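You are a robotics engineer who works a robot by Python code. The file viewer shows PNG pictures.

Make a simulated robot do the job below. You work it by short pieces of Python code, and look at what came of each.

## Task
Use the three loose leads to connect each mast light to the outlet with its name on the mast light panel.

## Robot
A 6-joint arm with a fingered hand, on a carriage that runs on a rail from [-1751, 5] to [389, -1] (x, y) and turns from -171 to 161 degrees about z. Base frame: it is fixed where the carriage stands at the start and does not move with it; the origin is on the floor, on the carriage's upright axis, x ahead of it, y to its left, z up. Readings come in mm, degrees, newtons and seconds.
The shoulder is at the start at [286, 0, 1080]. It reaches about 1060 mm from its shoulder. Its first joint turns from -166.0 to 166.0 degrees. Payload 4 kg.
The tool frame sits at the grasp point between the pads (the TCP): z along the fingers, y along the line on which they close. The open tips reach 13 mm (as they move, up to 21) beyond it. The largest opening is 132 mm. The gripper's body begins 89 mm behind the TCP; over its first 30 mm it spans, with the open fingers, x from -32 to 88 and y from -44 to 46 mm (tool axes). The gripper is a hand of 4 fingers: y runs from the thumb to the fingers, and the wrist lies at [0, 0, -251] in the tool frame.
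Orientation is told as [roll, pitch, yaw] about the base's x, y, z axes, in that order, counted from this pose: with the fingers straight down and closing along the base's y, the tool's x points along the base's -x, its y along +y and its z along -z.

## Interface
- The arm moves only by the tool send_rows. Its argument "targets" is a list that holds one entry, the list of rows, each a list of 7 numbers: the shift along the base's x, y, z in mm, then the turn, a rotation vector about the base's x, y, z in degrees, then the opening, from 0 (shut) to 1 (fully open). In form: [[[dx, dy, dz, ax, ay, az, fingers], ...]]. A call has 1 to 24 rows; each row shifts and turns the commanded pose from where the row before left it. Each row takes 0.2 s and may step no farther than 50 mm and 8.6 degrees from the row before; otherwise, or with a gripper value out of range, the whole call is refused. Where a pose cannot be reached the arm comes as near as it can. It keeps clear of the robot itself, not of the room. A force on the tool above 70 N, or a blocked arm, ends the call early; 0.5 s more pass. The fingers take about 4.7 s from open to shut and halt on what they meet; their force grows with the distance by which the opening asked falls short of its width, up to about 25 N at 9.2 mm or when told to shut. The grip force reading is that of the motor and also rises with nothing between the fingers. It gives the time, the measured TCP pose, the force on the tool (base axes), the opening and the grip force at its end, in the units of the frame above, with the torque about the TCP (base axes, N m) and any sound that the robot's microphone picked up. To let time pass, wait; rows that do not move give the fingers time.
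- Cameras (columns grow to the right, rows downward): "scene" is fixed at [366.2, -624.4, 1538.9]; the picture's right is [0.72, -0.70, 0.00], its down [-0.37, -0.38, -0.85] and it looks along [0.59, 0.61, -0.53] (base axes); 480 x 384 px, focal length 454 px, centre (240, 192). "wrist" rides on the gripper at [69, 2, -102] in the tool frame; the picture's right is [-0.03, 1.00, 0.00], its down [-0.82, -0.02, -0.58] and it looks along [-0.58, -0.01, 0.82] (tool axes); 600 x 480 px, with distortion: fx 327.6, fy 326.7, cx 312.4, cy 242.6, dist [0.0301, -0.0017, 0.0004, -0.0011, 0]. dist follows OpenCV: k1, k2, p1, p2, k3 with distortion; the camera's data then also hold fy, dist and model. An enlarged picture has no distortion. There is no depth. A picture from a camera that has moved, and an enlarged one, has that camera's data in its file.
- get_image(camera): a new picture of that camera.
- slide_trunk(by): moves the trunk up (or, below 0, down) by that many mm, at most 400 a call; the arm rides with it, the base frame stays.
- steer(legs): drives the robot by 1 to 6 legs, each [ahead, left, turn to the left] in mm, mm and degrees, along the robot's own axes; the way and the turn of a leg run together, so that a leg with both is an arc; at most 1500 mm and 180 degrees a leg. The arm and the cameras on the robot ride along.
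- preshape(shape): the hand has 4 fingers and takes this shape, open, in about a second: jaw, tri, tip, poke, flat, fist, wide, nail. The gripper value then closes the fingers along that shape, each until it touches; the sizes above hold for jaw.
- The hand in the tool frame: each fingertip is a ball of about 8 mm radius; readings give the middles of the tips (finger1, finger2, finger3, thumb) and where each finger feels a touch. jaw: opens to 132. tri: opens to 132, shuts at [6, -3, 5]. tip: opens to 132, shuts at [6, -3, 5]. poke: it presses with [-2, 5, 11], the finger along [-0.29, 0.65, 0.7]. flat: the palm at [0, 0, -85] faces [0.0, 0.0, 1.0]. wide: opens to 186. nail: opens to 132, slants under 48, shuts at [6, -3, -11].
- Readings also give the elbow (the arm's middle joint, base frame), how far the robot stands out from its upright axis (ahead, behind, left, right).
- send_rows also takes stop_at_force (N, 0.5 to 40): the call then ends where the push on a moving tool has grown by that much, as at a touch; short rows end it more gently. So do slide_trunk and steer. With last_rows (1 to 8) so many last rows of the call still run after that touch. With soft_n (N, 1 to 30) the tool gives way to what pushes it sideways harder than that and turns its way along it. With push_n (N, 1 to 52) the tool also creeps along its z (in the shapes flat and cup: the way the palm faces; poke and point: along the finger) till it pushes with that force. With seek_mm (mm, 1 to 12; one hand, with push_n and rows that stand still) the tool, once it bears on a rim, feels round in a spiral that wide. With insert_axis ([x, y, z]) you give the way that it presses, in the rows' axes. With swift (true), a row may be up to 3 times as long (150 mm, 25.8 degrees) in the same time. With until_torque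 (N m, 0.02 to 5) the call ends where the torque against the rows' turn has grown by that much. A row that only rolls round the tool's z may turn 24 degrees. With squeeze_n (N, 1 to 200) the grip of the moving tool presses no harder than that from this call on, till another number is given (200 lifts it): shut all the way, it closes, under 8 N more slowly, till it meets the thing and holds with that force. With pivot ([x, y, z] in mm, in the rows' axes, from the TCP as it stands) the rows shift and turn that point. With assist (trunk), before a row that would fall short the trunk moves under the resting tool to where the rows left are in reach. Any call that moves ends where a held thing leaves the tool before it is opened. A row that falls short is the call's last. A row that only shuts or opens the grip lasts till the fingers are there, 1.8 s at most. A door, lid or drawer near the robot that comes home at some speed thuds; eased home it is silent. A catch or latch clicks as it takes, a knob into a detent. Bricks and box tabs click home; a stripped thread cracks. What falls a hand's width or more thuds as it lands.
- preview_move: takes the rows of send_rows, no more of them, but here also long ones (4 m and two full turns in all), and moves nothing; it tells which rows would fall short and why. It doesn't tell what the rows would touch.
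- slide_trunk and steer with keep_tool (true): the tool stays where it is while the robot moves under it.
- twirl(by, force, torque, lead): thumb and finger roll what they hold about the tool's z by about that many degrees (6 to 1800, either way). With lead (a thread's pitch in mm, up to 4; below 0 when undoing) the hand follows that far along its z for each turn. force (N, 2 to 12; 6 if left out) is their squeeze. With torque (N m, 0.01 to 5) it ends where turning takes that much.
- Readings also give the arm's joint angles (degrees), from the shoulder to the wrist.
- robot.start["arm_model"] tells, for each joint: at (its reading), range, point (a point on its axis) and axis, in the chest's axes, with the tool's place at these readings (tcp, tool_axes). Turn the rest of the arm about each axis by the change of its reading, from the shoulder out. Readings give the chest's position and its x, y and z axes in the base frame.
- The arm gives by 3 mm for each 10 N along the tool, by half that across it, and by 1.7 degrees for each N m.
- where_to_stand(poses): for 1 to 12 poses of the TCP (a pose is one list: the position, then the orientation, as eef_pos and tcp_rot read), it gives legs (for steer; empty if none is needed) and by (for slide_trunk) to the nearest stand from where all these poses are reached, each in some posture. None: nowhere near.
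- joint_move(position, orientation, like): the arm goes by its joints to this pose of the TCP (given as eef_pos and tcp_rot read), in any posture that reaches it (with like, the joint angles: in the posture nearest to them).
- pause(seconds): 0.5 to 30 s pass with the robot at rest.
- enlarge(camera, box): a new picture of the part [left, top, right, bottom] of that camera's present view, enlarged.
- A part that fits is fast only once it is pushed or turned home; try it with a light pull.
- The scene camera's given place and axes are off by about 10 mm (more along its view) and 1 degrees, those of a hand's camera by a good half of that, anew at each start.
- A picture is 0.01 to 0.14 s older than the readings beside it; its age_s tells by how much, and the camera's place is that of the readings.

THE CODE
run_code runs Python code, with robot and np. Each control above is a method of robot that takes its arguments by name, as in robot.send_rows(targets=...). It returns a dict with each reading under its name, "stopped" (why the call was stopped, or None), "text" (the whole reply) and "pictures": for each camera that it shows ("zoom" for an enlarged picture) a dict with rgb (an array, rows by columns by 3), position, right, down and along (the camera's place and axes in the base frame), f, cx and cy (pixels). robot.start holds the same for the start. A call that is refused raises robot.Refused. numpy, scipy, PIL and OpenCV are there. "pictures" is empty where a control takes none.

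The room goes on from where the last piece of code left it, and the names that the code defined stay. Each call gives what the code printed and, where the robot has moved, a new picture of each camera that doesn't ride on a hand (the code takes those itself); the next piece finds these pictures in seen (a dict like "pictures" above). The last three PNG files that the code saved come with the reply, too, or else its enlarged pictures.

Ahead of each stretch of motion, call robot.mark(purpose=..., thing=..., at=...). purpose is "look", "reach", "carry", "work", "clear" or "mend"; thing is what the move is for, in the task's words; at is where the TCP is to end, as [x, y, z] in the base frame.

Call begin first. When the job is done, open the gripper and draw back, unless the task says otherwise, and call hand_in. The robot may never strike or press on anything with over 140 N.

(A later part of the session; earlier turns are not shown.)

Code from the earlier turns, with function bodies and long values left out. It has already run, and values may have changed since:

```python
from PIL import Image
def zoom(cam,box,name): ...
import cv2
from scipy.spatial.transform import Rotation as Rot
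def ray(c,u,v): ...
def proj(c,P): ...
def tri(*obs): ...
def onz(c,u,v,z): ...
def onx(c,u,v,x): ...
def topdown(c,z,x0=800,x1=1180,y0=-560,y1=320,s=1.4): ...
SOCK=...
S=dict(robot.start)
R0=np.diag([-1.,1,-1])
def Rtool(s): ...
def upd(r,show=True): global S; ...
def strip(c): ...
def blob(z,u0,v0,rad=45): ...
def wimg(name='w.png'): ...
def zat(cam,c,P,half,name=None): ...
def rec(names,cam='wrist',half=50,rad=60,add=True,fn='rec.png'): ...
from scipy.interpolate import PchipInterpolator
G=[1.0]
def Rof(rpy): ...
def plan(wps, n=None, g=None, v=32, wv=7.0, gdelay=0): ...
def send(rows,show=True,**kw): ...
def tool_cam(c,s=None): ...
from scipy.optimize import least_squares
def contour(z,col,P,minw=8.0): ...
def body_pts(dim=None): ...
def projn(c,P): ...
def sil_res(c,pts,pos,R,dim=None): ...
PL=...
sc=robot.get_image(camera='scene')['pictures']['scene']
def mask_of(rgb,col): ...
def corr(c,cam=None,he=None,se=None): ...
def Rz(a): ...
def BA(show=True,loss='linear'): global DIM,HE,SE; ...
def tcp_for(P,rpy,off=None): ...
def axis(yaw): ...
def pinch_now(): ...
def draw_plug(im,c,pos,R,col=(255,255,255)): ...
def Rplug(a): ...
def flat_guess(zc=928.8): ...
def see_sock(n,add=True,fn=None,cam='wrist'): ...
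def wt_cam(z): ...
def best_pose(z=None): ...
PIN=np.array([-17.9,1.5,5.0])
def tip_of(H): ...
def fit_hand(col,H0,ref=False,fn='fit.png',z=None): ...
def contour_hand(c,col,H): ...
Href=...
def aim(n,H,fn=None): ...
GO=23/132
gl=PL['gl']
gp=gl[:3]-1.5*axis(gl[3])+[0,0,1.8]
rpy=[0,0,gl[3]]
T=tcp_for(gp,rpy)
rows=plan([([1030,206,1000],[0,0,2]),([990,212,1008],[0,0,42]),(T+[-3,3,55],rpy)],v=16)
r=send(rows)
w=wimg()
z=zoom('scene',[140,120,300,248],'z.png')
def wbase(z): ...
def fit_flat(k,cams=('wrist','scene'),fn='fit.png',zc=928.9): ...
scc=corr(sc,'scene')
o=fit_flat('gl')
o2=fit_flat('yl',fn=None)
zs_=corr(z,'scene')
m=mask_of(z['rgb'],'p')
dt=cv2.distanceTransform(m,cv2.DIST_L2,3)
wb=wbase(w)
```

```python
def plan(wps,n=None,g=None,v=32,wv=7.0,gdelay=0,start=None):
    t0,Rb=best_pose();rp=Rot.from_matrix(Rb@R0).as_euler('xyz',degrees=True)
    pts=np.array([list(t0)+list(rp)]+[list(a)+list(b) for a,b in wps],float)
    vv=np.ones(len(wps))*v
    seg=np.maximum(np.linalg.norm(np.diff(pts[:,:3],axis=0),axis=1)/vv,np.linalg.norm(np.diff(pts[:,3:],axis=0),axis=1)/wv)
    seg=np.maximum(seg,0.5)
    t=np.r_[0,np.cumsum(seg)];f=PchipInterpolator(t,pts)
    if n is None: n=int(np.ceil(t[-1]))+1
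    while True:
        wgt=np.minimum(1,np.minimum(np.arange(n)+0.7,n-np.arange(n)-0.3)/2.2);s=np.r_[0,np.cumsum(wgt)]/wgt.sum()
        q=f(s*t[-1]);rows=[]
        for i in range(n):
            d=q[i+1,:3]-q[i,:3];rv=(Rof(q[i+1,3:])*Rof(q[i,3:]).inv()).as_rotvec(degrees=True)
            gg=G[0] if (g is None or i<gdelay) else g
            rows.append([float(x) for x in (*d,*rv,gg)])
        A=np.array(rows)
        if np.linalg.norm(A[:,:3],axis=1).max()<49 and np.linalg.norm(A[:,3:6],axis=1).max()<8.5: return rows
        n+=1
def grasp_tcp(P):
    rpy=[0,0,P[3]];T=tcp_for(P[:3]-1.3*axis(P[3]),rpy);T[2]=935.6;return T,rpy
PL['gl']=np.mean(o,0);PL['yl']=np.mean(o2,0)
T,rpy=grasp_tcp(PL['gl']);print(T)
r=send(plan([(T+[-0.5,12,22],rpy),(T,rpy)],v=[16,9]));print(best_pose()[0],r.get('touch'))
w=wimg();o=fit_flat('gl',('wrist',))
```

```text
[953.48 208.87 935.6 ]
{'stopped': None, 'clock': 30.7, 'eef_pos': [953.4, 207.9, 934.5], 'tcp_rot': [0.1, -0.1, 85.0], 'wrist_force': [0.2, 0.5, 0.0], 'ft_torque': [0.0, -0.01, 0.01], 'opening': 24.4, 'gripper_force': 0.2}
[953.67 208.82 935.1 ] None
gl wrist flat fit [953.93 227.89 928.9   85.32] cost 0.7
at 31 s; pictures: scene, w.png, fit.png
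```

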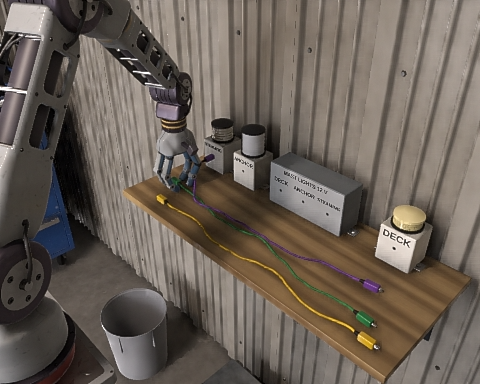

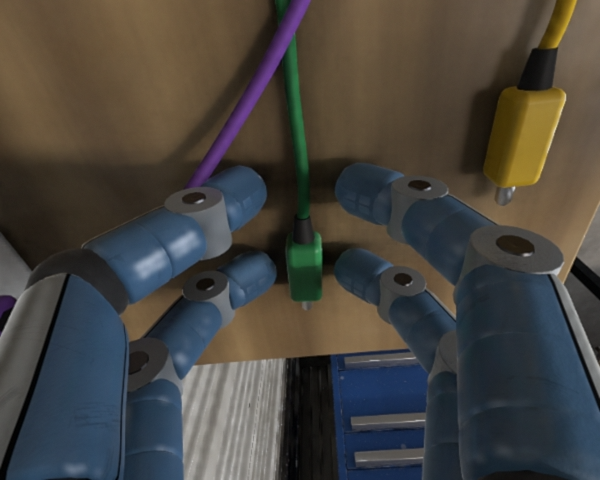

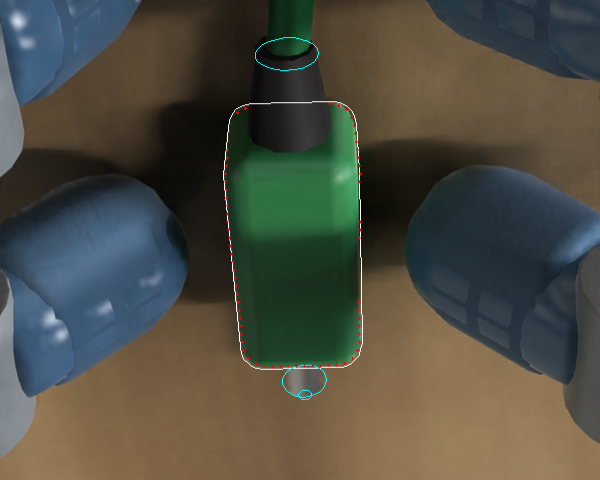

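```python
def fit_hand(col,H0,ref=False,fn='fit.png',z=None):
    if z is None: z=robot.enlarge(camera='wrist',box=[222,205,392,341])['pictures']['zoom']
    c=wt_cam(z);pin=PIN
    def pose(x):
        if ref: return H0+x*[1,1,0,1,0,1]
        Rn=Rplug(H0[3:]+x[3:]);return np.r_[pin+Rn@Rplug(H0[3:]).T@(H0[:3]-pin)+x[:3],H0[3:]+x[3:]]
    x=np.zeros(6)
    for it in range(3):
        pts=contour_hand(c,col,pose(x))
        def f(x):
            P=pose(x);e=sil_res(c,pts,P[:3],Rplug(P[3:]))*((P[:3]-c['position'])@c['along'])/c['f']+(0.25 if col!='y' else 0)
            e=e/0.2;e=np.sign(e)*np.sqrt(np.log1p(e*e))
            return np.r_[x/([4,2,.3,3,.3,6] if ref else [.3,.8,.3,2,15,8]),e*np.sqrt(12/len(e))]
        s=least_squares(f,x);x=s.x
    P=pose(x);print('in hand',P,'cost',round(s.cost,1),'tip(tool)',tip_of(P))
    im=c['rgb'].copy();draw_plug(im,c,P[:3],Rplug(P[3:]))
    for q in pts: cv2.circle(im,(int(q[0]),int(q[1])),1,(255,0,0),-1)
    if fn: Image.fromarray(im).save(fn)
    return P
def grip(col):
    r=send([[0,0,0,0,0,0,0]]);print(r['fingertips'],r.get('touch'))
    t,R=best_pose();P=t+R@(PIN+[-1.3,0,0]);P[2]=928.9
    Hr=fit_hand(col,np.r_[R.T@(P-t),0,-S['tcp_rot'][1],0],ref=True,fn='ref.png')
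    assert r['gripper_force']>5 and abs(Hr[0]+19.2)<3 and abs(Hr[5])<8
    return Hr
Href=grip('g')
T=tcp_for(SOCK['La']-[10,0,0],[0,0,0],tip_of(Href));print(T)
robot.mark(purpose='carry',thing='green lead, plug to the ANCHOR light',at=T.tolist())
r=send(plan([([938,208,962],[0,0,78]),([945,165,982],[0,0,42]),([985,104,976],[0,0,7]),(T,[0,0,0])],v=[16,24,24,16]));print(r['fingertips'],r.get('touch'))
w=wimg();H=fit_hand('g',Href);d=aim('La',H)
```

```text
{'stopped': None, 'clock': 32.7, 'eef_pos': [953.5, 207.9, 934.4], 'tcp_rot': [0.1, -0.1, 85.0], 'wrist_force': [0.3, 0.0, -0.2], 'ft_torque': [-0.02, -0.01, -0.01], 'opening': 0.1, 'gripper_force': 24.7}
[[18.1, 5.2, 5.0], [-17.2, 13.2, 4.1], [-17.7, -10.0, 4.4], [18.8, -5.1, 5.3]] [None, [-19.1, 9.5, 4.2], [-17.8, -5.3, 4.2], None]
in hand [-20.03   2.84   6.1   -0.32   0.1    0.9 ] cost 7.2 tip(tool) [-44.53   3.22   6.14]
[1015.55   90.7   972.51]
{'stopped': None, 'clock': 36.3, 'eef_pos': [1015.8, 88.5, 972.7], 'tcp_rot': [-0.3, 0.2, 0.1], 'wrist_force': [0.4, -0.4, 0.4], 'ft_torque': [0.01, 0.02, 0.01], 'opening': 0.1, 'gripper_force': 24.7}
[[18.4, 4.7, 6.1], [-17.2, 13.2, 4.1], [-17.7, -10.0, 4.4], [18.8, -5.1, 5.3]] [None, [-18.9, 9.2, 4.8], [-17.9, -5.5, 4.5], None]
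in hand [-19.9    2.67   6.1   -0.76  -1.17   1.23] cost 1.9 tip(tool) [-44.39   3.2    5.6 ]
tcp [1015.45   89.57  972.92] tip [1059.82   92.77  967.13] dir [1.   0.02 0.02] delta by map [10.26  1.14 -0.76]
hole nearest on ray [1071.09   93.47  967.55] delta [11.27  0.7   0.42] hole size [5.05 6.66]
at 36 s; pictures: scene, ref.png, w.png, fit.png
```

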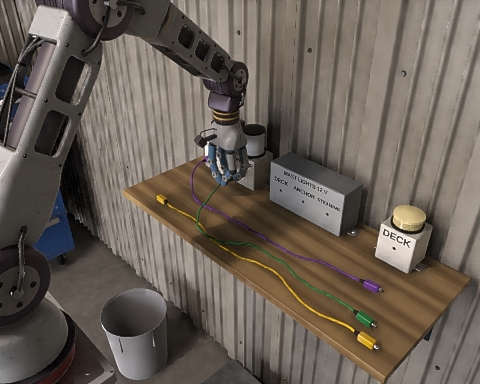

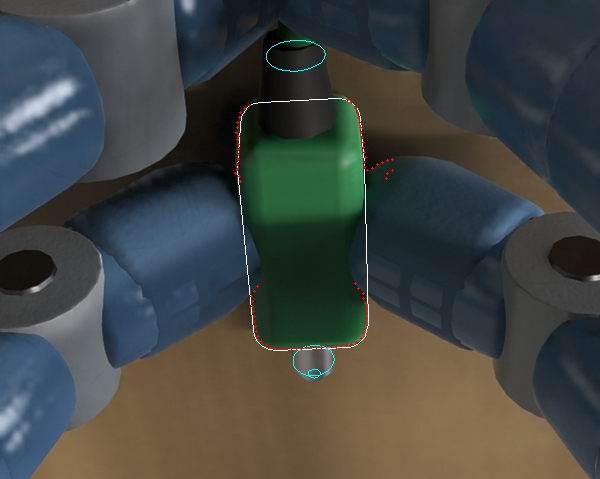

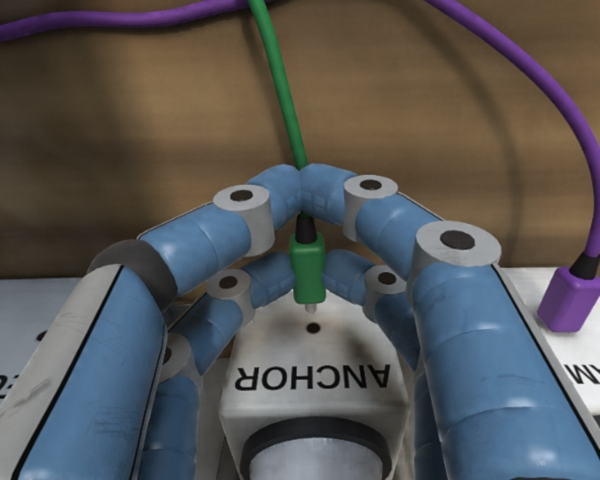

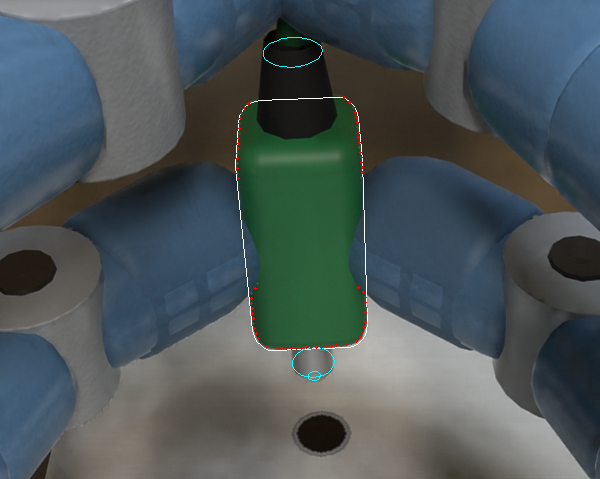

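```python
def insert(n,H,dy,dz,dyaw=0):
    t,R=best_pose();gap=SOCK[n][0]+0.3-(t+R@tip_of(H))[0]
    dy=dy-np.radians(dyaw)*44.4
    rows=[[(gap-2)/2,dy/2,dz/2,0,0,dyaw/2,0]]*2+[[1.9,0,0,0,0,0,0]]*3
    r=send(rows,stop_at_force=5);t,R=best_pose();dep=(t+R@tip_of(H))[0]-SOCK[n][0]-0.3;print('depth',dep,r.get('heard'))
    if dep<2 or np.linalg.norm(r['wrist_force'])>5: print('NOT IN');return False
    rem=9.8-dep+5.5
    r=send([[rem/8,0,0,0,0,0,0]]*8,stop_at_force=22);t,R=best_pose();print('depth',(t+R@tip_of(H))[0]-SOCK[n][0]-0.3,[l for l in r['text'].split('\n') if 'heard' in l])
    return 'snap' in r['text']
def pull():
    t0=best_pose()[0];back=(-S['wrist_force'][0]+3.5)*0.42
    r=send([[-back*k,0,0,0,0,0,0] for k in(.36,.34,.18,.12,0,0)]);print('pull',r.get('mean force'),'moved',best_pose()[0]-t0,[l for l in r['text'].split('\n') if 'heard' in l])
robot.mark(purpose='work',thing='green lead, plug into the ANCHOR light',at=[1036,90.5,972.3])
ok=insert('La',H,0.8,-0.6,-1.0)
z=zoom('wrist',[222,205,392,341],'z.png')
if ok: pull();H2=fit_hand('g',Href)
```

```text
{'stopped': None, 'clock': 37.8, 'eef_pos': [1028.4, 90.2, 972.3], 'tcp_rot': [-0.4, 0.2, -0.8], 'wrist_force': [0.2, 0.1, -1.2], 'ft_torque': [0.0, 0.0, -0.04], 'opening': 0.1, 'gripper_force': 25.6}
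depth 1.736793674574028 None
NOT IN
at 38 s; pictures: scene, z.png
```

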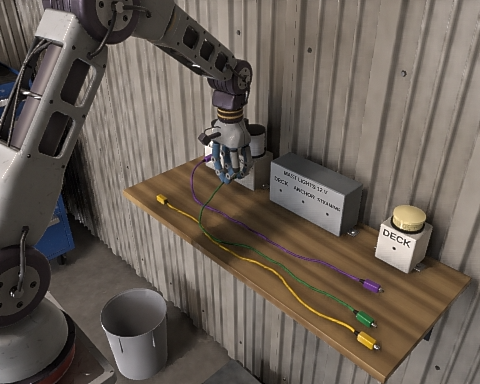

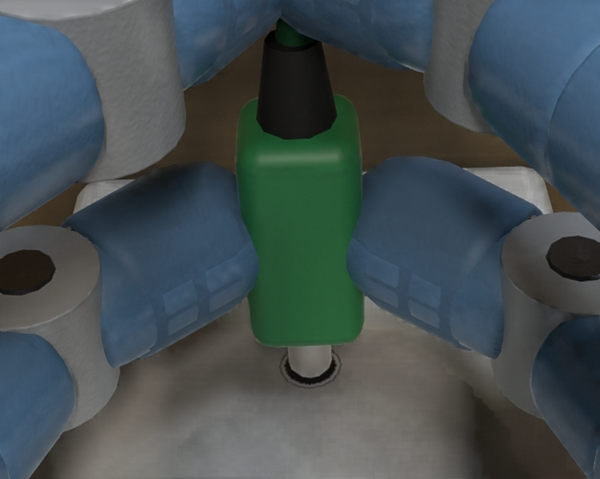

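```python
def depth(n,H):
    t,R=best_pose();return (t+R@tip_of(H))[0]-SOCK[n][0]-0.3
def heard(r): return [l for l in r['text'].split('\n') if 'heard' in l]
def press(n,H,dz=0,dy=0):
    rem=9.8-depth(n,H)+5.5
    r=send([[rem/8,dy/8,dz/8,0,0,0,0]]*8,stop_at_force=22);print('depth',depth(n,H),heard(r));return 'snap' in r['text']
def enter(n,H,dy,dz,dyaw=0):
    gap=-depth(n,H);dy=dy-np.radians(dyaw)*44.4
    rows=[[(gap-2)/2,dy/2,dz/2,0,0,dyaw/2,0]]*2+[[2.2,0,0,0,0,0,0]]*3
    r=send(rows,stop_at_force=5);dep=depth(n,H);print('depth',dep,heard(r))
    return dep>1.5 and np.linalg.norm(r['wrist_force'])<4.5 and not r['stopped']
ok=press('La',H,-0.3)
if ok: pull()
H2=fit_hand('g',Href)
```

```text
{'stopped': None, 'clock': 39.8, 'eef_pos': [1037.7, 90.6, 972.4], 'tcp_rot': [-0.4, 0.6, -0.9], 'wrist_force': [-13.2, -0.4, 2.0], 'ft_torque': [0.02, 0.08, -0.03], 'opening': 0.1, 'gripper_force': 24.9}
depth 11.703007367818326 ['heard: snap']
{'stopped': None, 'clock': 41.1, 'eef_pos': [1037.4, 91.6, 972.3], 'tcp_rot': [-0.2, 0.1, -0.8], 'wrist_force': [3.0, 0.2, -0.9], 'ft_torque': [-0.04, 0.09, -0.01], 'opening': 0.1, 'gripper_force': 25.1}
pull [2.84, -0.22, -1.0] moved [-0.68 -0.02 -0.  ] []
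in hand [-19.88   2.46   6.15  -0.7   -0.2    0.75] cost 1.8 tip(tool) [-44.38   2.78   6.07]
at 41 s; pictures: scene, fit.png
```

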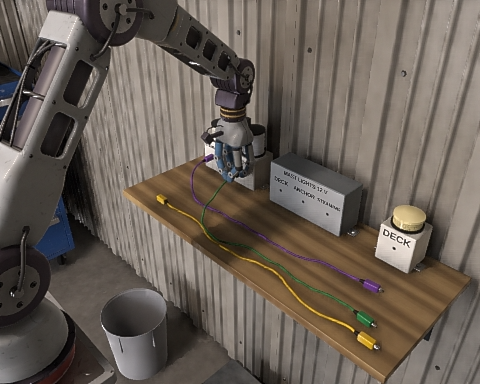

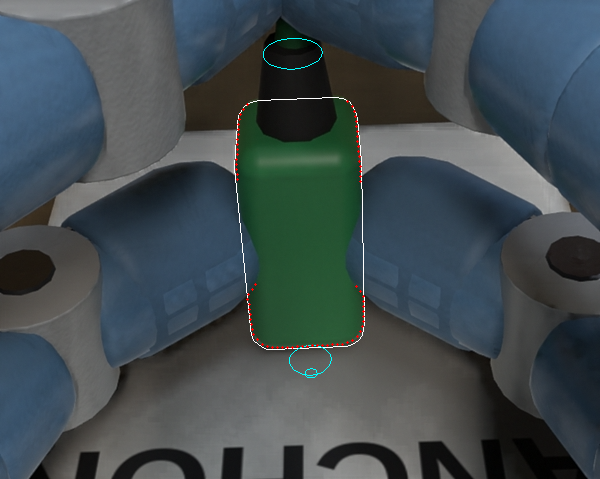

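```python
for k in SOCK: SOCK[k]=SOCK[k]+[0.9,0,0]
def td(): Image.fromarray(topdown(corr(robot.get_image(camera='scene')['pictures']['scene'],'scene'),925)).save('td.png')
td();z=zoom('scene',[150,175,270,271],'z.png');o=fit_flat('yl',('scene',))
```

```text
yl scene flat fit [877.1  181.99 928.9   88.66] cost 1.4
at 41 s; pictures: td.png, z.png, fit.png
```

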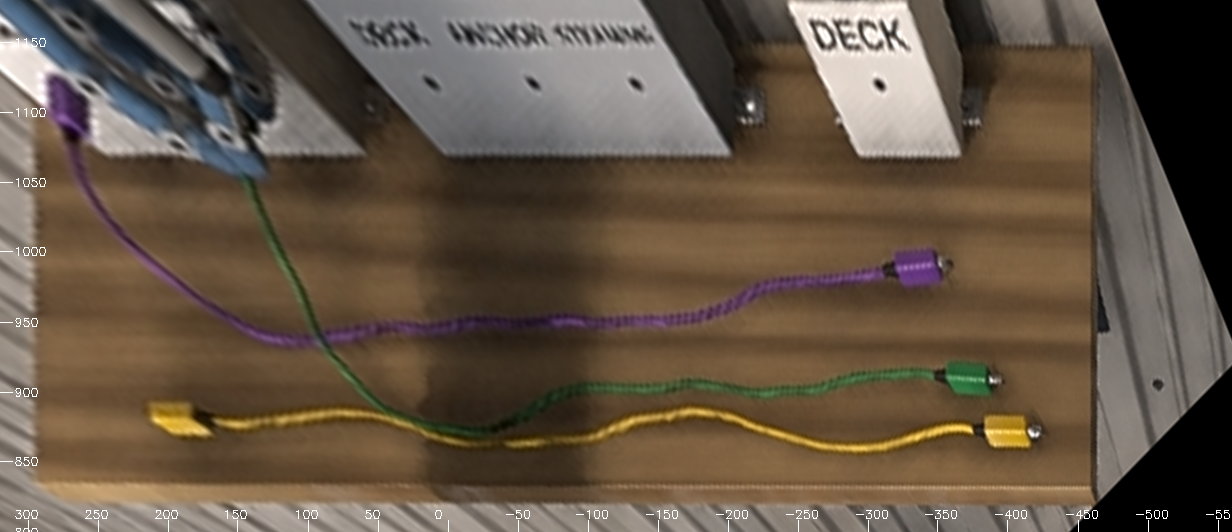

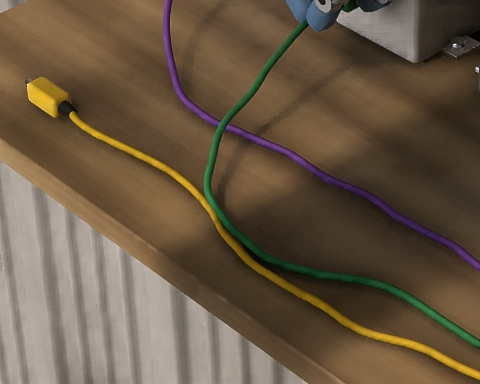

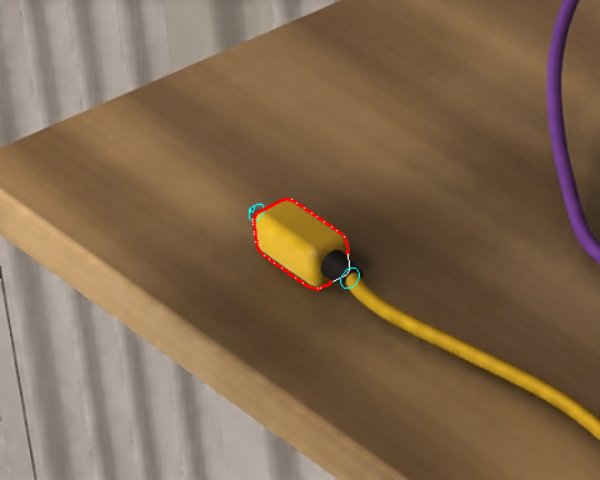

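```python
robot.mark(purpose='clear',thing='green lead, plug in the ANCHOR light',at=[1028,92,1002])
r=send([[0,0,0,0,0,0,GO]])
T,rpy=grasp_tcp(PL['yl']);print(T)
robot.mark(purpose='reach',thing='yellow lead, left plug',at=T.tolist())
r=send(plan([([1029,92,1000],[0,0,1]),([965,122,1010],[0,0,42]),(T+[6,-3,48],[0,0,rpy[2]-4]),(T+[0,0,14],rpy)],v=[16,24,24,16]))
w=wimg();o=fit_flat('yl',('wrist',));print(best_pose()[0],r['joint angles'])
```

```text
{'stopped': None, 'clock': 42.4, 'eef_pos': [1035.2, 91.2, 973.0], 'tcp_rot': [-0.2, 0.2, -0.8], 'wrist_force': [0.3, -0.1, -0.3], 'ft_torque': [-0.01, -0.01, 0.0], 'opening': 23.5, 'gripper_force': 0.0}
[878.62 162.84 935.6 ]
{'stopped': None, 'clock': 46.6, 'eef_pos': [878.9, 163.8, 949.1], 'tcp_rot': [0.0, 0.1, 88.6], 'wrist_force': [-0.3, -0.6, 0.7], 'ft_torque': [0.01, -0.02, 0.0], 'opening': 23.3, 'gripper_force': 0.0}
yl wrist flat fit [877.89 182.   928.9   88.59] cost 6.2
[879.58 164.27 949.07] [-21.2, 20.0, 0.0, 120.3, 0.0, 39.6, -157.6]
at 47 s; pictures: scene, w.png, fit.png
```

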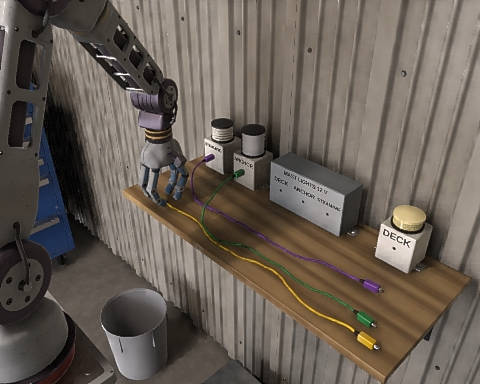

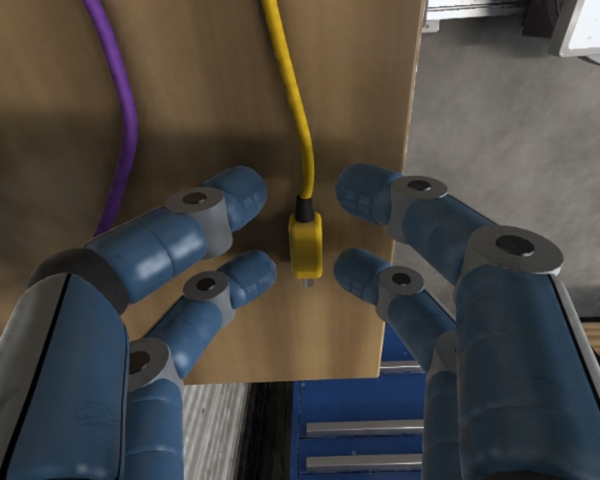

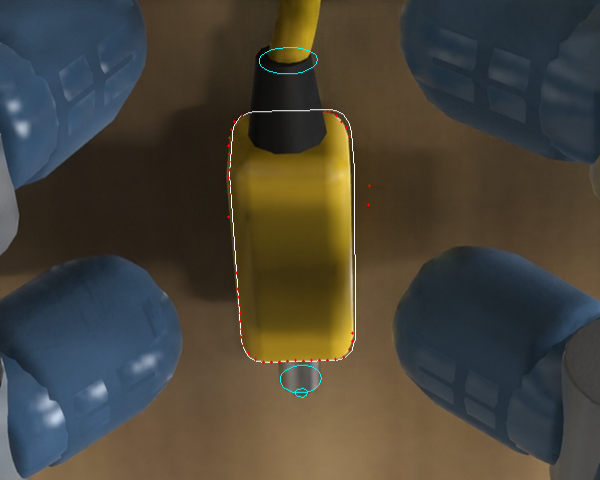

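```python
def mask_of(rgb,col):
    im=cv2.GaussianBlur(rgb,(0,0),0.8).astype(float);r,g,b=im[...,0],im[...,1],im[...,2];s=r+g+b+1e-6
    if col=='p': m=((b-g)/s>0.075)&((r-g)/s>0.04)&(s>50)
    elif col=='g': m=((g-r)/s>0.07)&((g-b)/s>0.06)&(s>40)
    else: m=((g-b)/s>0.2)&((r-g)/s>0.0)&(s>100)
    return cv2.morphologyEx(m.astype('u1'),cv2.MORPH_CLOSE,np.ones((5,5),'u1'))
T=T+[0.5,0,-0.2]
r=send(plan([(T,rpy)],v=8));print(best_pose()[0],r.get('touch'))
assert r['wrist_force'][2]<5 and abs(best_pose()[0][2]-935.4)<1.6
Href=grip('y')
```

```text
{'stopped': None, 'clock': 47.6, 'eef_pos': [877.6, 161.3, 934.6], 'tcp_rot': [0.0, 0.1, 88.6], 'wrist_force': [1.2, 0.4, 0.5], 'ft_torque': [0.02, -0.01, -0.07], 'opening': 23.3, 'gripper_force': 0.1}
[878.47 162.41 935.1 ] None
{'stopped': None, 'clock': 49.6, 'eef_pos': [877.6, 161.0, 934.6], 'tcp_rot': [0.0, 0.1, 88.6], 'wrist_force': [0.8, 0.1, -0.2], 'ft_torque': [0.01, 0.0, -0.02], 'opening': 0.0, 'gripper_force': 25.1}
[[17.6, 6.9, 6.5], [-18.9, 13.1, 4.9], [-18.4, -10.8, 5.0], [19.2, -2.9, 4.6]] [None, [-18.5, 7.8, 5.3], [-17.0, -6.1, 5.1], None]
in hand [-20.81   2.4    6.24   0.15  -0.1    0.54] cost 3.8 tip(tool) [-45.31   2.63   6.2 ]
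at 50 s; pictures: scene, ref.png
```

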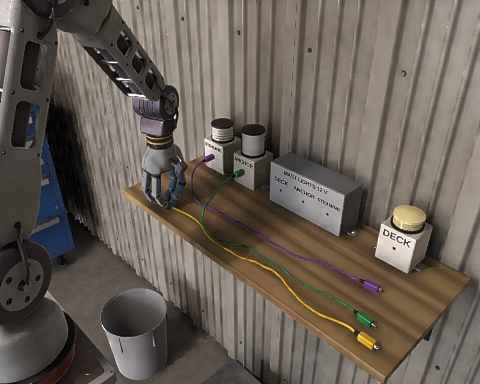

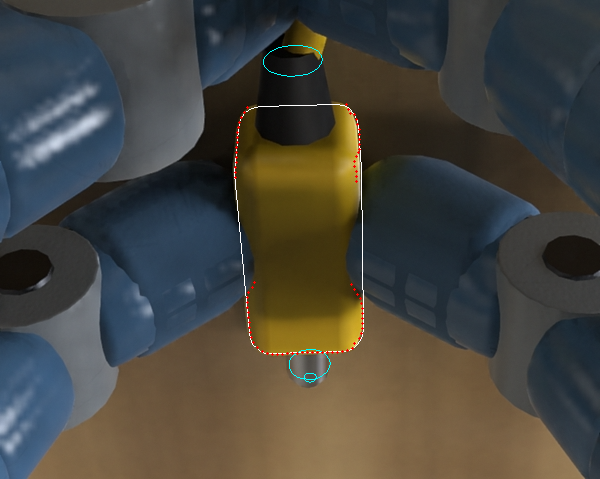

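```python
T=tcp_for(SOCK['Pd']-[9,0,0],[0,0,-0.5],tip_of(Href));print(T)
robot.mark(purpose='carry',thing='yellow lead, plug to the DECK outlet',at=T.tolist())
r=send(plan([([888,154,985],[0,0,86]),([970,112,1018],[0,0,68]),([1004,25,1006],[0,0,28]),(T,[0,0,-0.5])],v=[20,28,28,20]));print(r['fingertips'],r.get('touch'))
w=wimg();H=fit_hand('y',Href);d=aim('Pd',H);td()
```

```text
[1016.4   -35.2   972.63]
{'stopped': None, 'clock': 53.5, 'eef_pos': [1015.2, -37.1, 973.3], 'tcp_rot': [0.1, -0.2, -0.3], 'wrist_force': [0.2, -0.4, -0.8], 'ft_torque': [-0.01, 0.03, 0.01], 'opening': 0.0, 'gripper_force': 24.9}
[[17.5, 6.4, 6.0], [-18.9, 13.1, 4.9], [-18.4, -10.8, 5.0], [18.3, -3.4, 5.0]] [None, [-18.9, 8.1, 5.5], [-18.0, -6.0, 4.9], None]
in hand [-20.88   2.37   6.29   0.39   0.52   1.32] cost 4.5 tip(tool) [-45.37   2.94   6.51]
tcp [1015.35  -36.93  972.6 ] tip [1060.76  -34.24  966.24] dir [ 1.    0.02 -0.01] delta by map [9.96 1.28 0.19]
hole nearest on ray [1070.16  -33.71  965.8 ] delta [ 9.4   0.53 -0.44] hole size [4.91 6.5 ]
at 54 s; pictures: scene, w.png, fit.png, td.png
```

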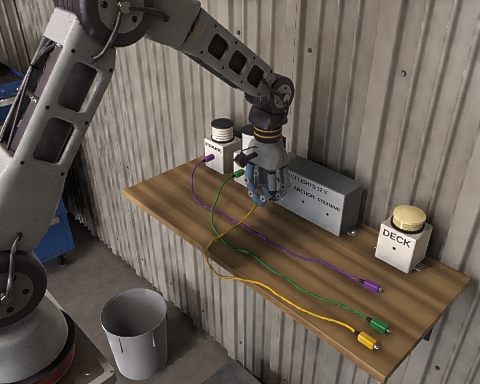

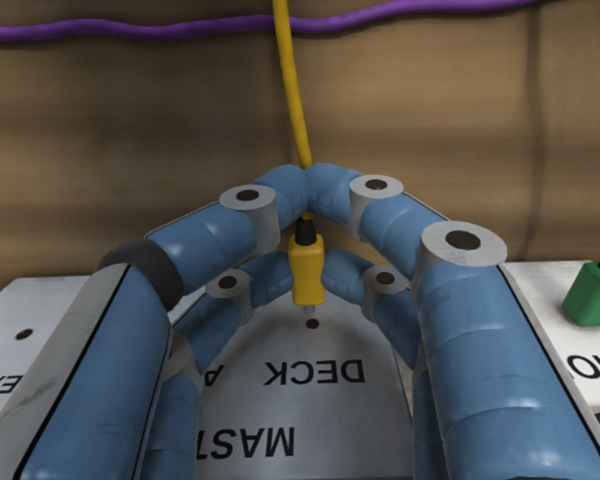

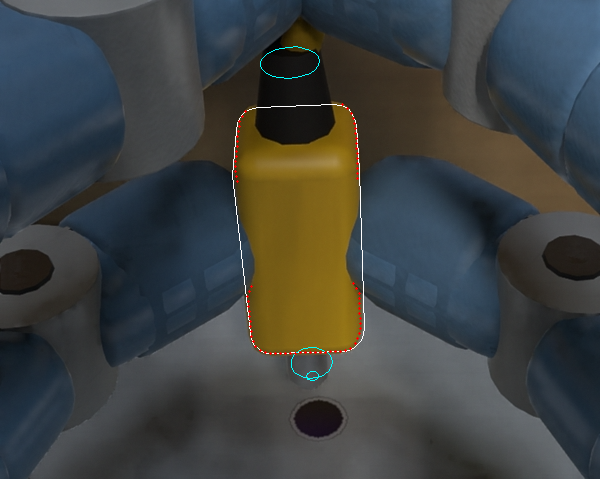

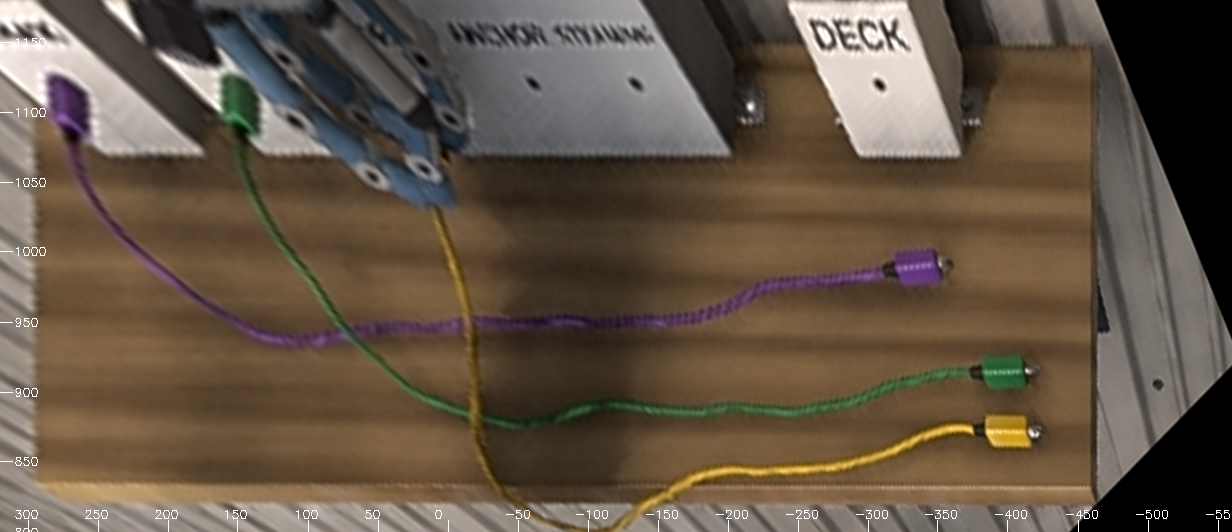

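```python
robot.mark(purpose='work',thing='yellow lead, plug into the DECK outlet',at=[1036,-35.5,972.4])
ok=enter('Pd',H,0.8,-0.2,-0.8)
z=zoom('wrist',[222,205,392,341],'z.png')
if ok: ok=press('Pd',H)
if ok: pull()
H2=fit_hand('y',Href);td()
```

```text
{'stopped': "stopped in row 5: the force on the tool changed by as much as was asked; the commanded pose now lies on the row's line, as far along as the tool got", 'clock': 55.5, 'eef_pos': [1029.6, -35.1, 972.1], 'tcp_rot': [0.1, 0.4, -1.4], 'wrist_force': [-1.4, 0.0, -0.4], 'ft_torque': [-0.03, 0.07, -0.05], 'opening': 0.0, 'gripper_force': 25.3}
depth 3.5649304778605257 []
in hand [-20.8    2.24   6.39   0.53   1.88   0.7 ] cost 4.6 tip(tool) [-45.29   2.54   7.19]
at 56 s; pictures: scene, z.png, fit.png, td.png
```

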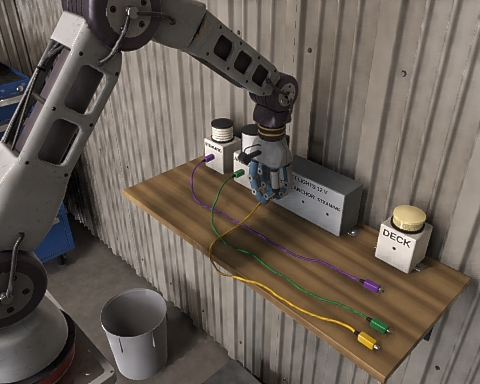

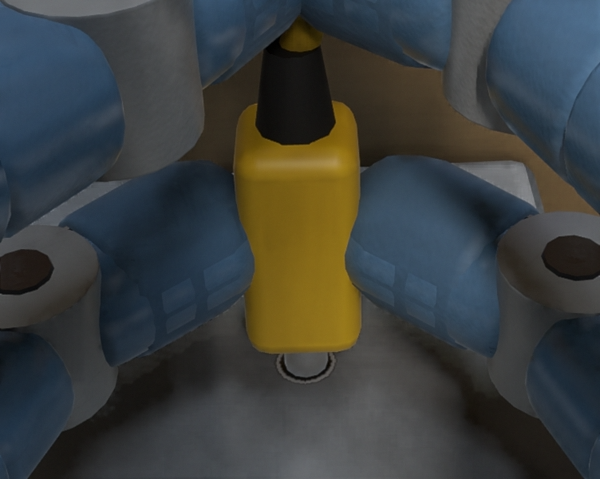

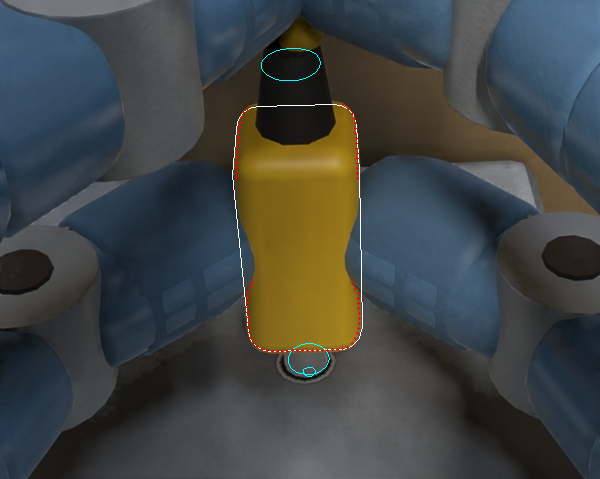

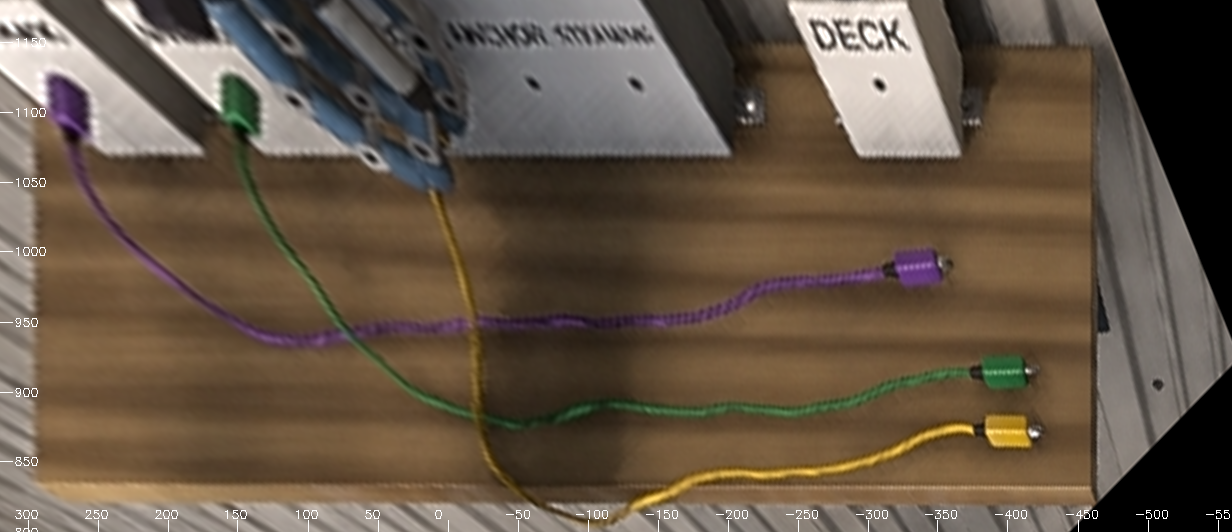

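```python
ok=press('Pd',H,-0.3)
if ok: pull()
H2=fit_hand('y',Href);td()
PL['pr']=np.array([985,-340,929,-88.]);PL['gr']=np.array([911,-400,929,-90.])
for k in('pr','gr','yr'): PL[k]=fit_flat(k,('scene',),fn=None)[0]
z=zoom('scene',[330,270,440,358],'z.png')
```

```text
{'stopped': None, 'clock': 57.4, 'eef_pos': [1036.4, -35.0, 971.6], 'tcp_rot': [0.0, 0.4, -1.1], 'wrist_force': [-13.8, -1.5, 0.2], 'ft_torque': [0.01, 0.14, -0.05], 'opening': 0.0, 'gripper_force': 24.8}
depth 10.597254536174614 ['heard: snap']
{'stopped': None, 'clock': 58.6, 'eef_pos': [1036.1, -34.2, 971.6], 'tcp_rot': [0.0, 0.0, -1.0], 'wrist_force': [2.0, -2.4, -3.3], 'ft_torque': [0.0, 0.08, -0.04], 'opening': 0.0, 'gripper_force': 25.1}
pull [2.12, -2.39, -2.94] moved [-0.95  0.17  0.47] []
in hand [-20.78   2.08   6.48  -0.19   3.4   -0.52] cost 4.9 tip(tool) [-45.24   1.86   7.93]
pr scene flat fit [ 984.83 -338.71  928.9   -83.67] cost 1.0
gr scene flat fit [ 910.8  -400.34  928.9   -88.05] cost 0.8
yr scene flat fit [ 868.76 -403.04  928.9   -89.4 ] cost 1.2
at 59 s; pictures: scene, fit.png, td.png, z.png
```

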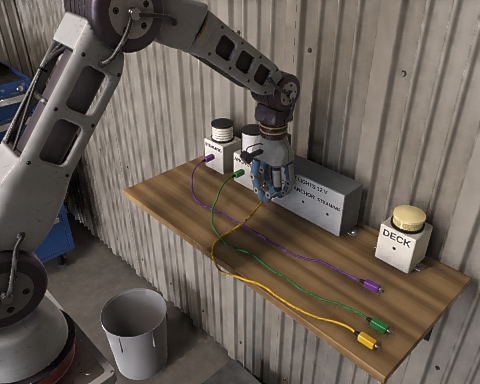

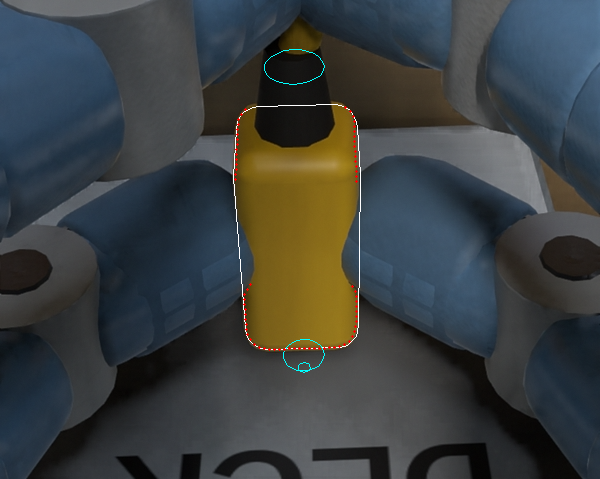

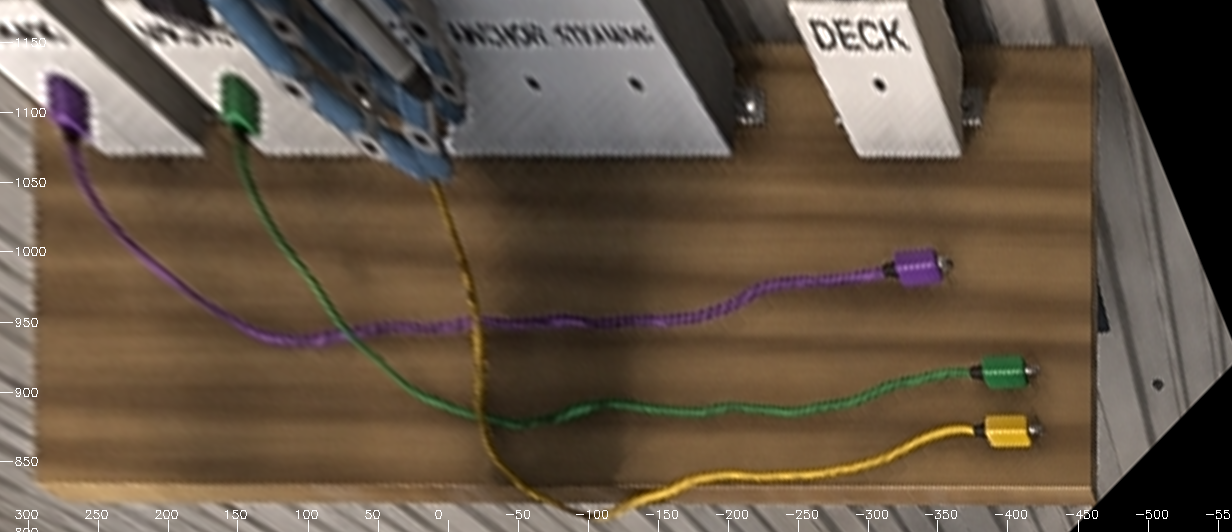

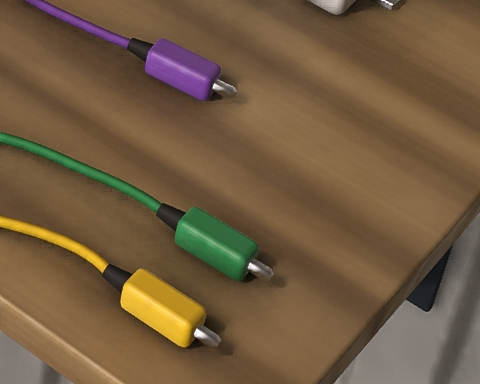

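```python
for k in('Pd','Pa','Ps','Ld'): SOCK[k]=SOCK[k]+[0,-0.5,-0.7]
robot.mark(purpose='clear',thing='yellow lead, plug in the DECK outlet',at=[1028,-36,1002])
r=send([[0,0,0,0,0,0,GO]])
T,rpy=grasp_tcp(PL['pr']);print(T)
robot.mark(purpose='reach',thing='purple lead, free plug',at=T.tolist())
r=send(plan([([1028,-36,1002],[0,0,-2]),([998,-165,1008],[0,0,-40]),(T+[1,14,48],[0,0,rpy[2]+3]),(T+[0,0,14],rpy)],v=[16,32,32,16]))
w=wimg();o=fit_flat('pr',('wrist',));print(best_pose()[0],r['joint angles'])
```

```text
{'stopped': None, 'clock': 60.5, 'eef_pos': [1036.3, -34.4, 971.3], 'tcp_rot': [0.1, -0.2, -0.9], 'wrist_force': [0.4, 0.4, 1.0], 'ft_torque': [-0.03, 0.03, 0.01], 'opening': 22.8, 'gripper_force': 0.0}
[ 981.23 -319.79  935.6 ]
{'stopped': None, 'clock': 64.6, 'eef_pos': [979.1, -319.6, 952.0], 'tcp_rot': [0.4, 0.1, -84.0], 'wrist_force': [-0.7, 0.3, -0.4], 'ft_torque': [-0.01, 0.04, 0.0], 'opening': 22.6, 'gripper_force': 0.1}
pr wrist flat fit [ 986.07 -341.52  928.9   -83.53] cost 0.3
[ 978.86 -318.49  952.15] [31.4, 37.0, 0.0, 89.6, 0.4, 53.3, -37.7]
at 65 s; pictures: scene, w.png, fit.png
```

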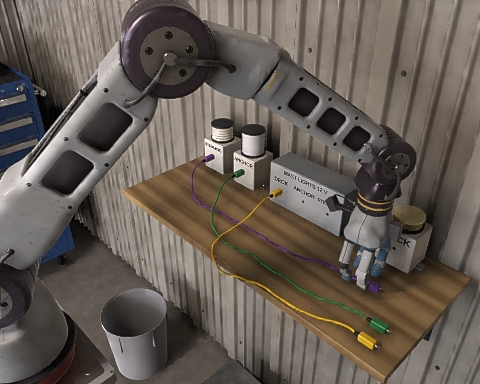

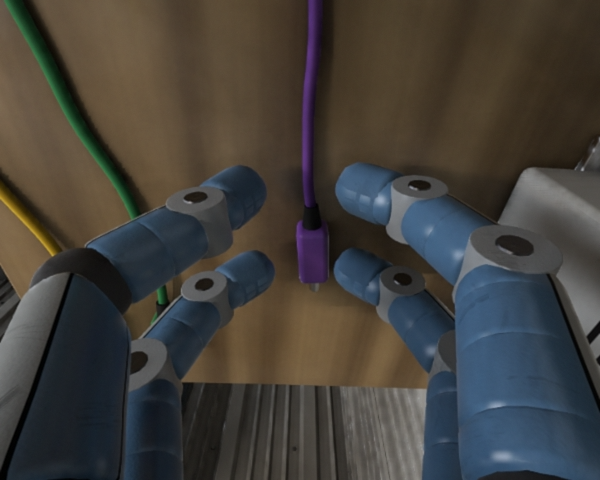

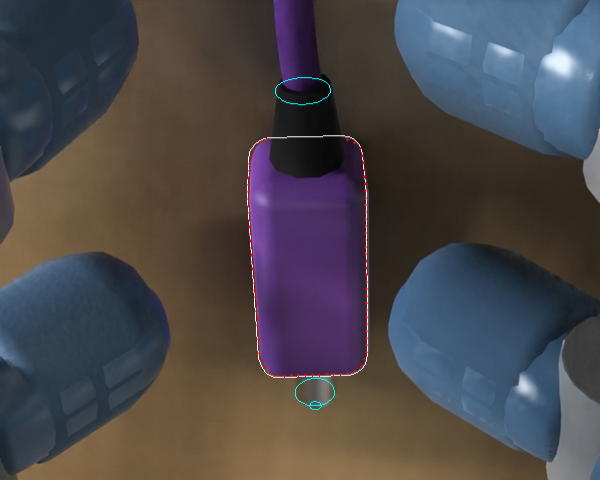

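```python
PIN=np.array([-17.9,2.2,5.0])
PL['pr']=o[0];T,rpy=grasp_tcp(PL['pr']);T[2]=935.4
r=send(plan([(T+[-0.5,0.6,8],rpy),(T,rpy)],v=8));print(best_pose()[0],T,r.get('touch'))
o=fit_flat('pr',('wrist',))
assert r['wrist_force'][2]<5 and abs(best_pose()[0][2]-935.4)<1.6
Href=grip('p')
```

```text
{'stopped': None, 'clock': 65.7, 'eef_pos': [982.2, -324.7, 935.0], 'tcp_rot': [-0.4, 0.2, -83.5], 'wrist_force': [-0.4, -0.1, 0.1], 'ft_torque': [0.01, -0.05, 0.0], 'opening': 22.6, 'gripper_force': 0.0}
[ 982.04 -323.09  934.83] [ 981.72 -322.69  935.4 ] None
pr wrist flat fit [ 986.46 -341.05  928.9   -83.41] cost 0.6
{'stopped': None, 'clock': 67.0, 'eef_pos': [982.7, -323.8, 934.2], 'tcp_rot': [-0.3, 0.2, -83.5], 'wrist_force': [1.0, 0.1, 1.9], 'ft_torque': [0.04, 0.0, -0.03], 'opening': 0.1, 'gripper_force': 18.2}
[[18.0, 9.5, 6.5], [-18.4, 15.2, 4.6], [-18.5, -13.3, 5.7], [19.5, -7.0, 7.5]] [[17.4, 8.5, 16.3], [-17.3, 8.2, 4.8], [-18.6, -5.7, 5.4], None]
in hand [-19.18   2.63   6.     0.2   -0.2   -1.82] cost 5.4 tip(tool) [-43.67   1.86   5.91]
at 67 s; pictures: scene, fit.png, ref.png
```

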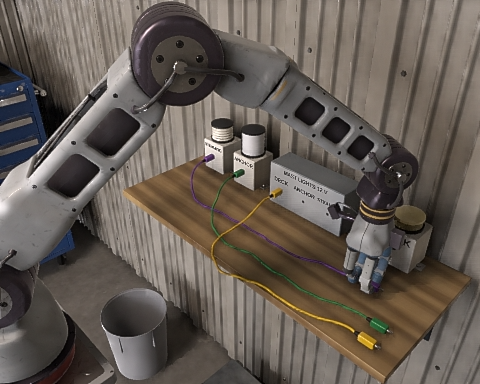

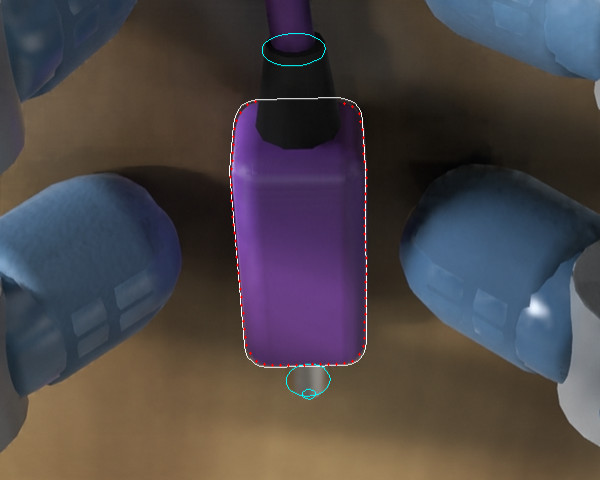

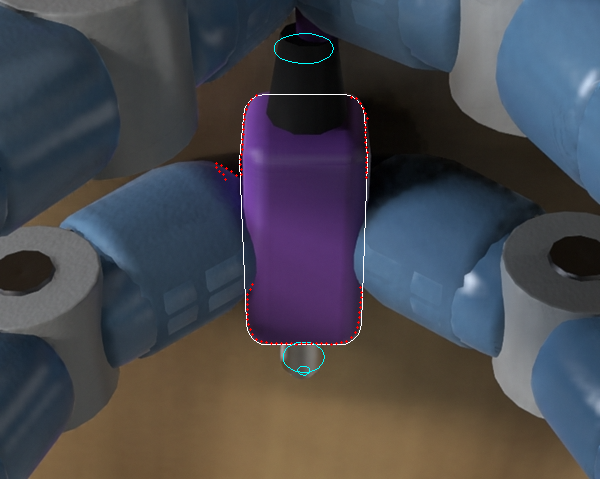

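```python
T=tcp_for(SOCK['Ps']-[9,0,0],[0,0,1],tip_of(Href));print(T)
robot.mark(purpose='carry',thing='purple lead, plug to the STEAMING outlet',at=T.tolist())
r=send(plan([([985,-314,968],[0,0,-79]),([1000,-240,990],[0,0,-38]),(T,[0,0,1])],v=[16,24,20]));print(r['fingertips'],r.get('touch'))
w=wimg();H=fit_hand('p',Href);d=aim('Ps',H);td()
```

```text
[1017.71 -171.85  971.64]
{'stopped': None, 'clock': 71.0, 'eef_pos': [1018.0, -172.8, 971.8], 'tcp_rot': [-0.3, -0.2, 0.8], 'wrist_force': [0.3, -0.2, -0.1], 'ft_torque': [-0.04, -0.04, -0.02], 'opening': 0.1, 'gripper_force': 25.1}
[[17.8, 7.0, 4.9], [-17.6, 13.4, 5.0], [-17.3, -10.6, 3.9], [19.0, -2.8, 4.5]] [None, [-18.0, 9.0, 5.2], [-19.3, -5.0, 4.2], None]
in hand [-19.29   3.04   5.96  -0.58  -1.28  -2.26] cost 2.3 tip(tool) [-43.77   2.08   5.42]
tcp [1017.4  -172.55  971.58] tip [1061.16 -169.89  966.32] dir [ 1.   -0.03  0.03] delta by map [ 9.19  0.65 -0.59]
hole not found
at 71 s; pictures: scene, w.png, fit.png, td.png
```

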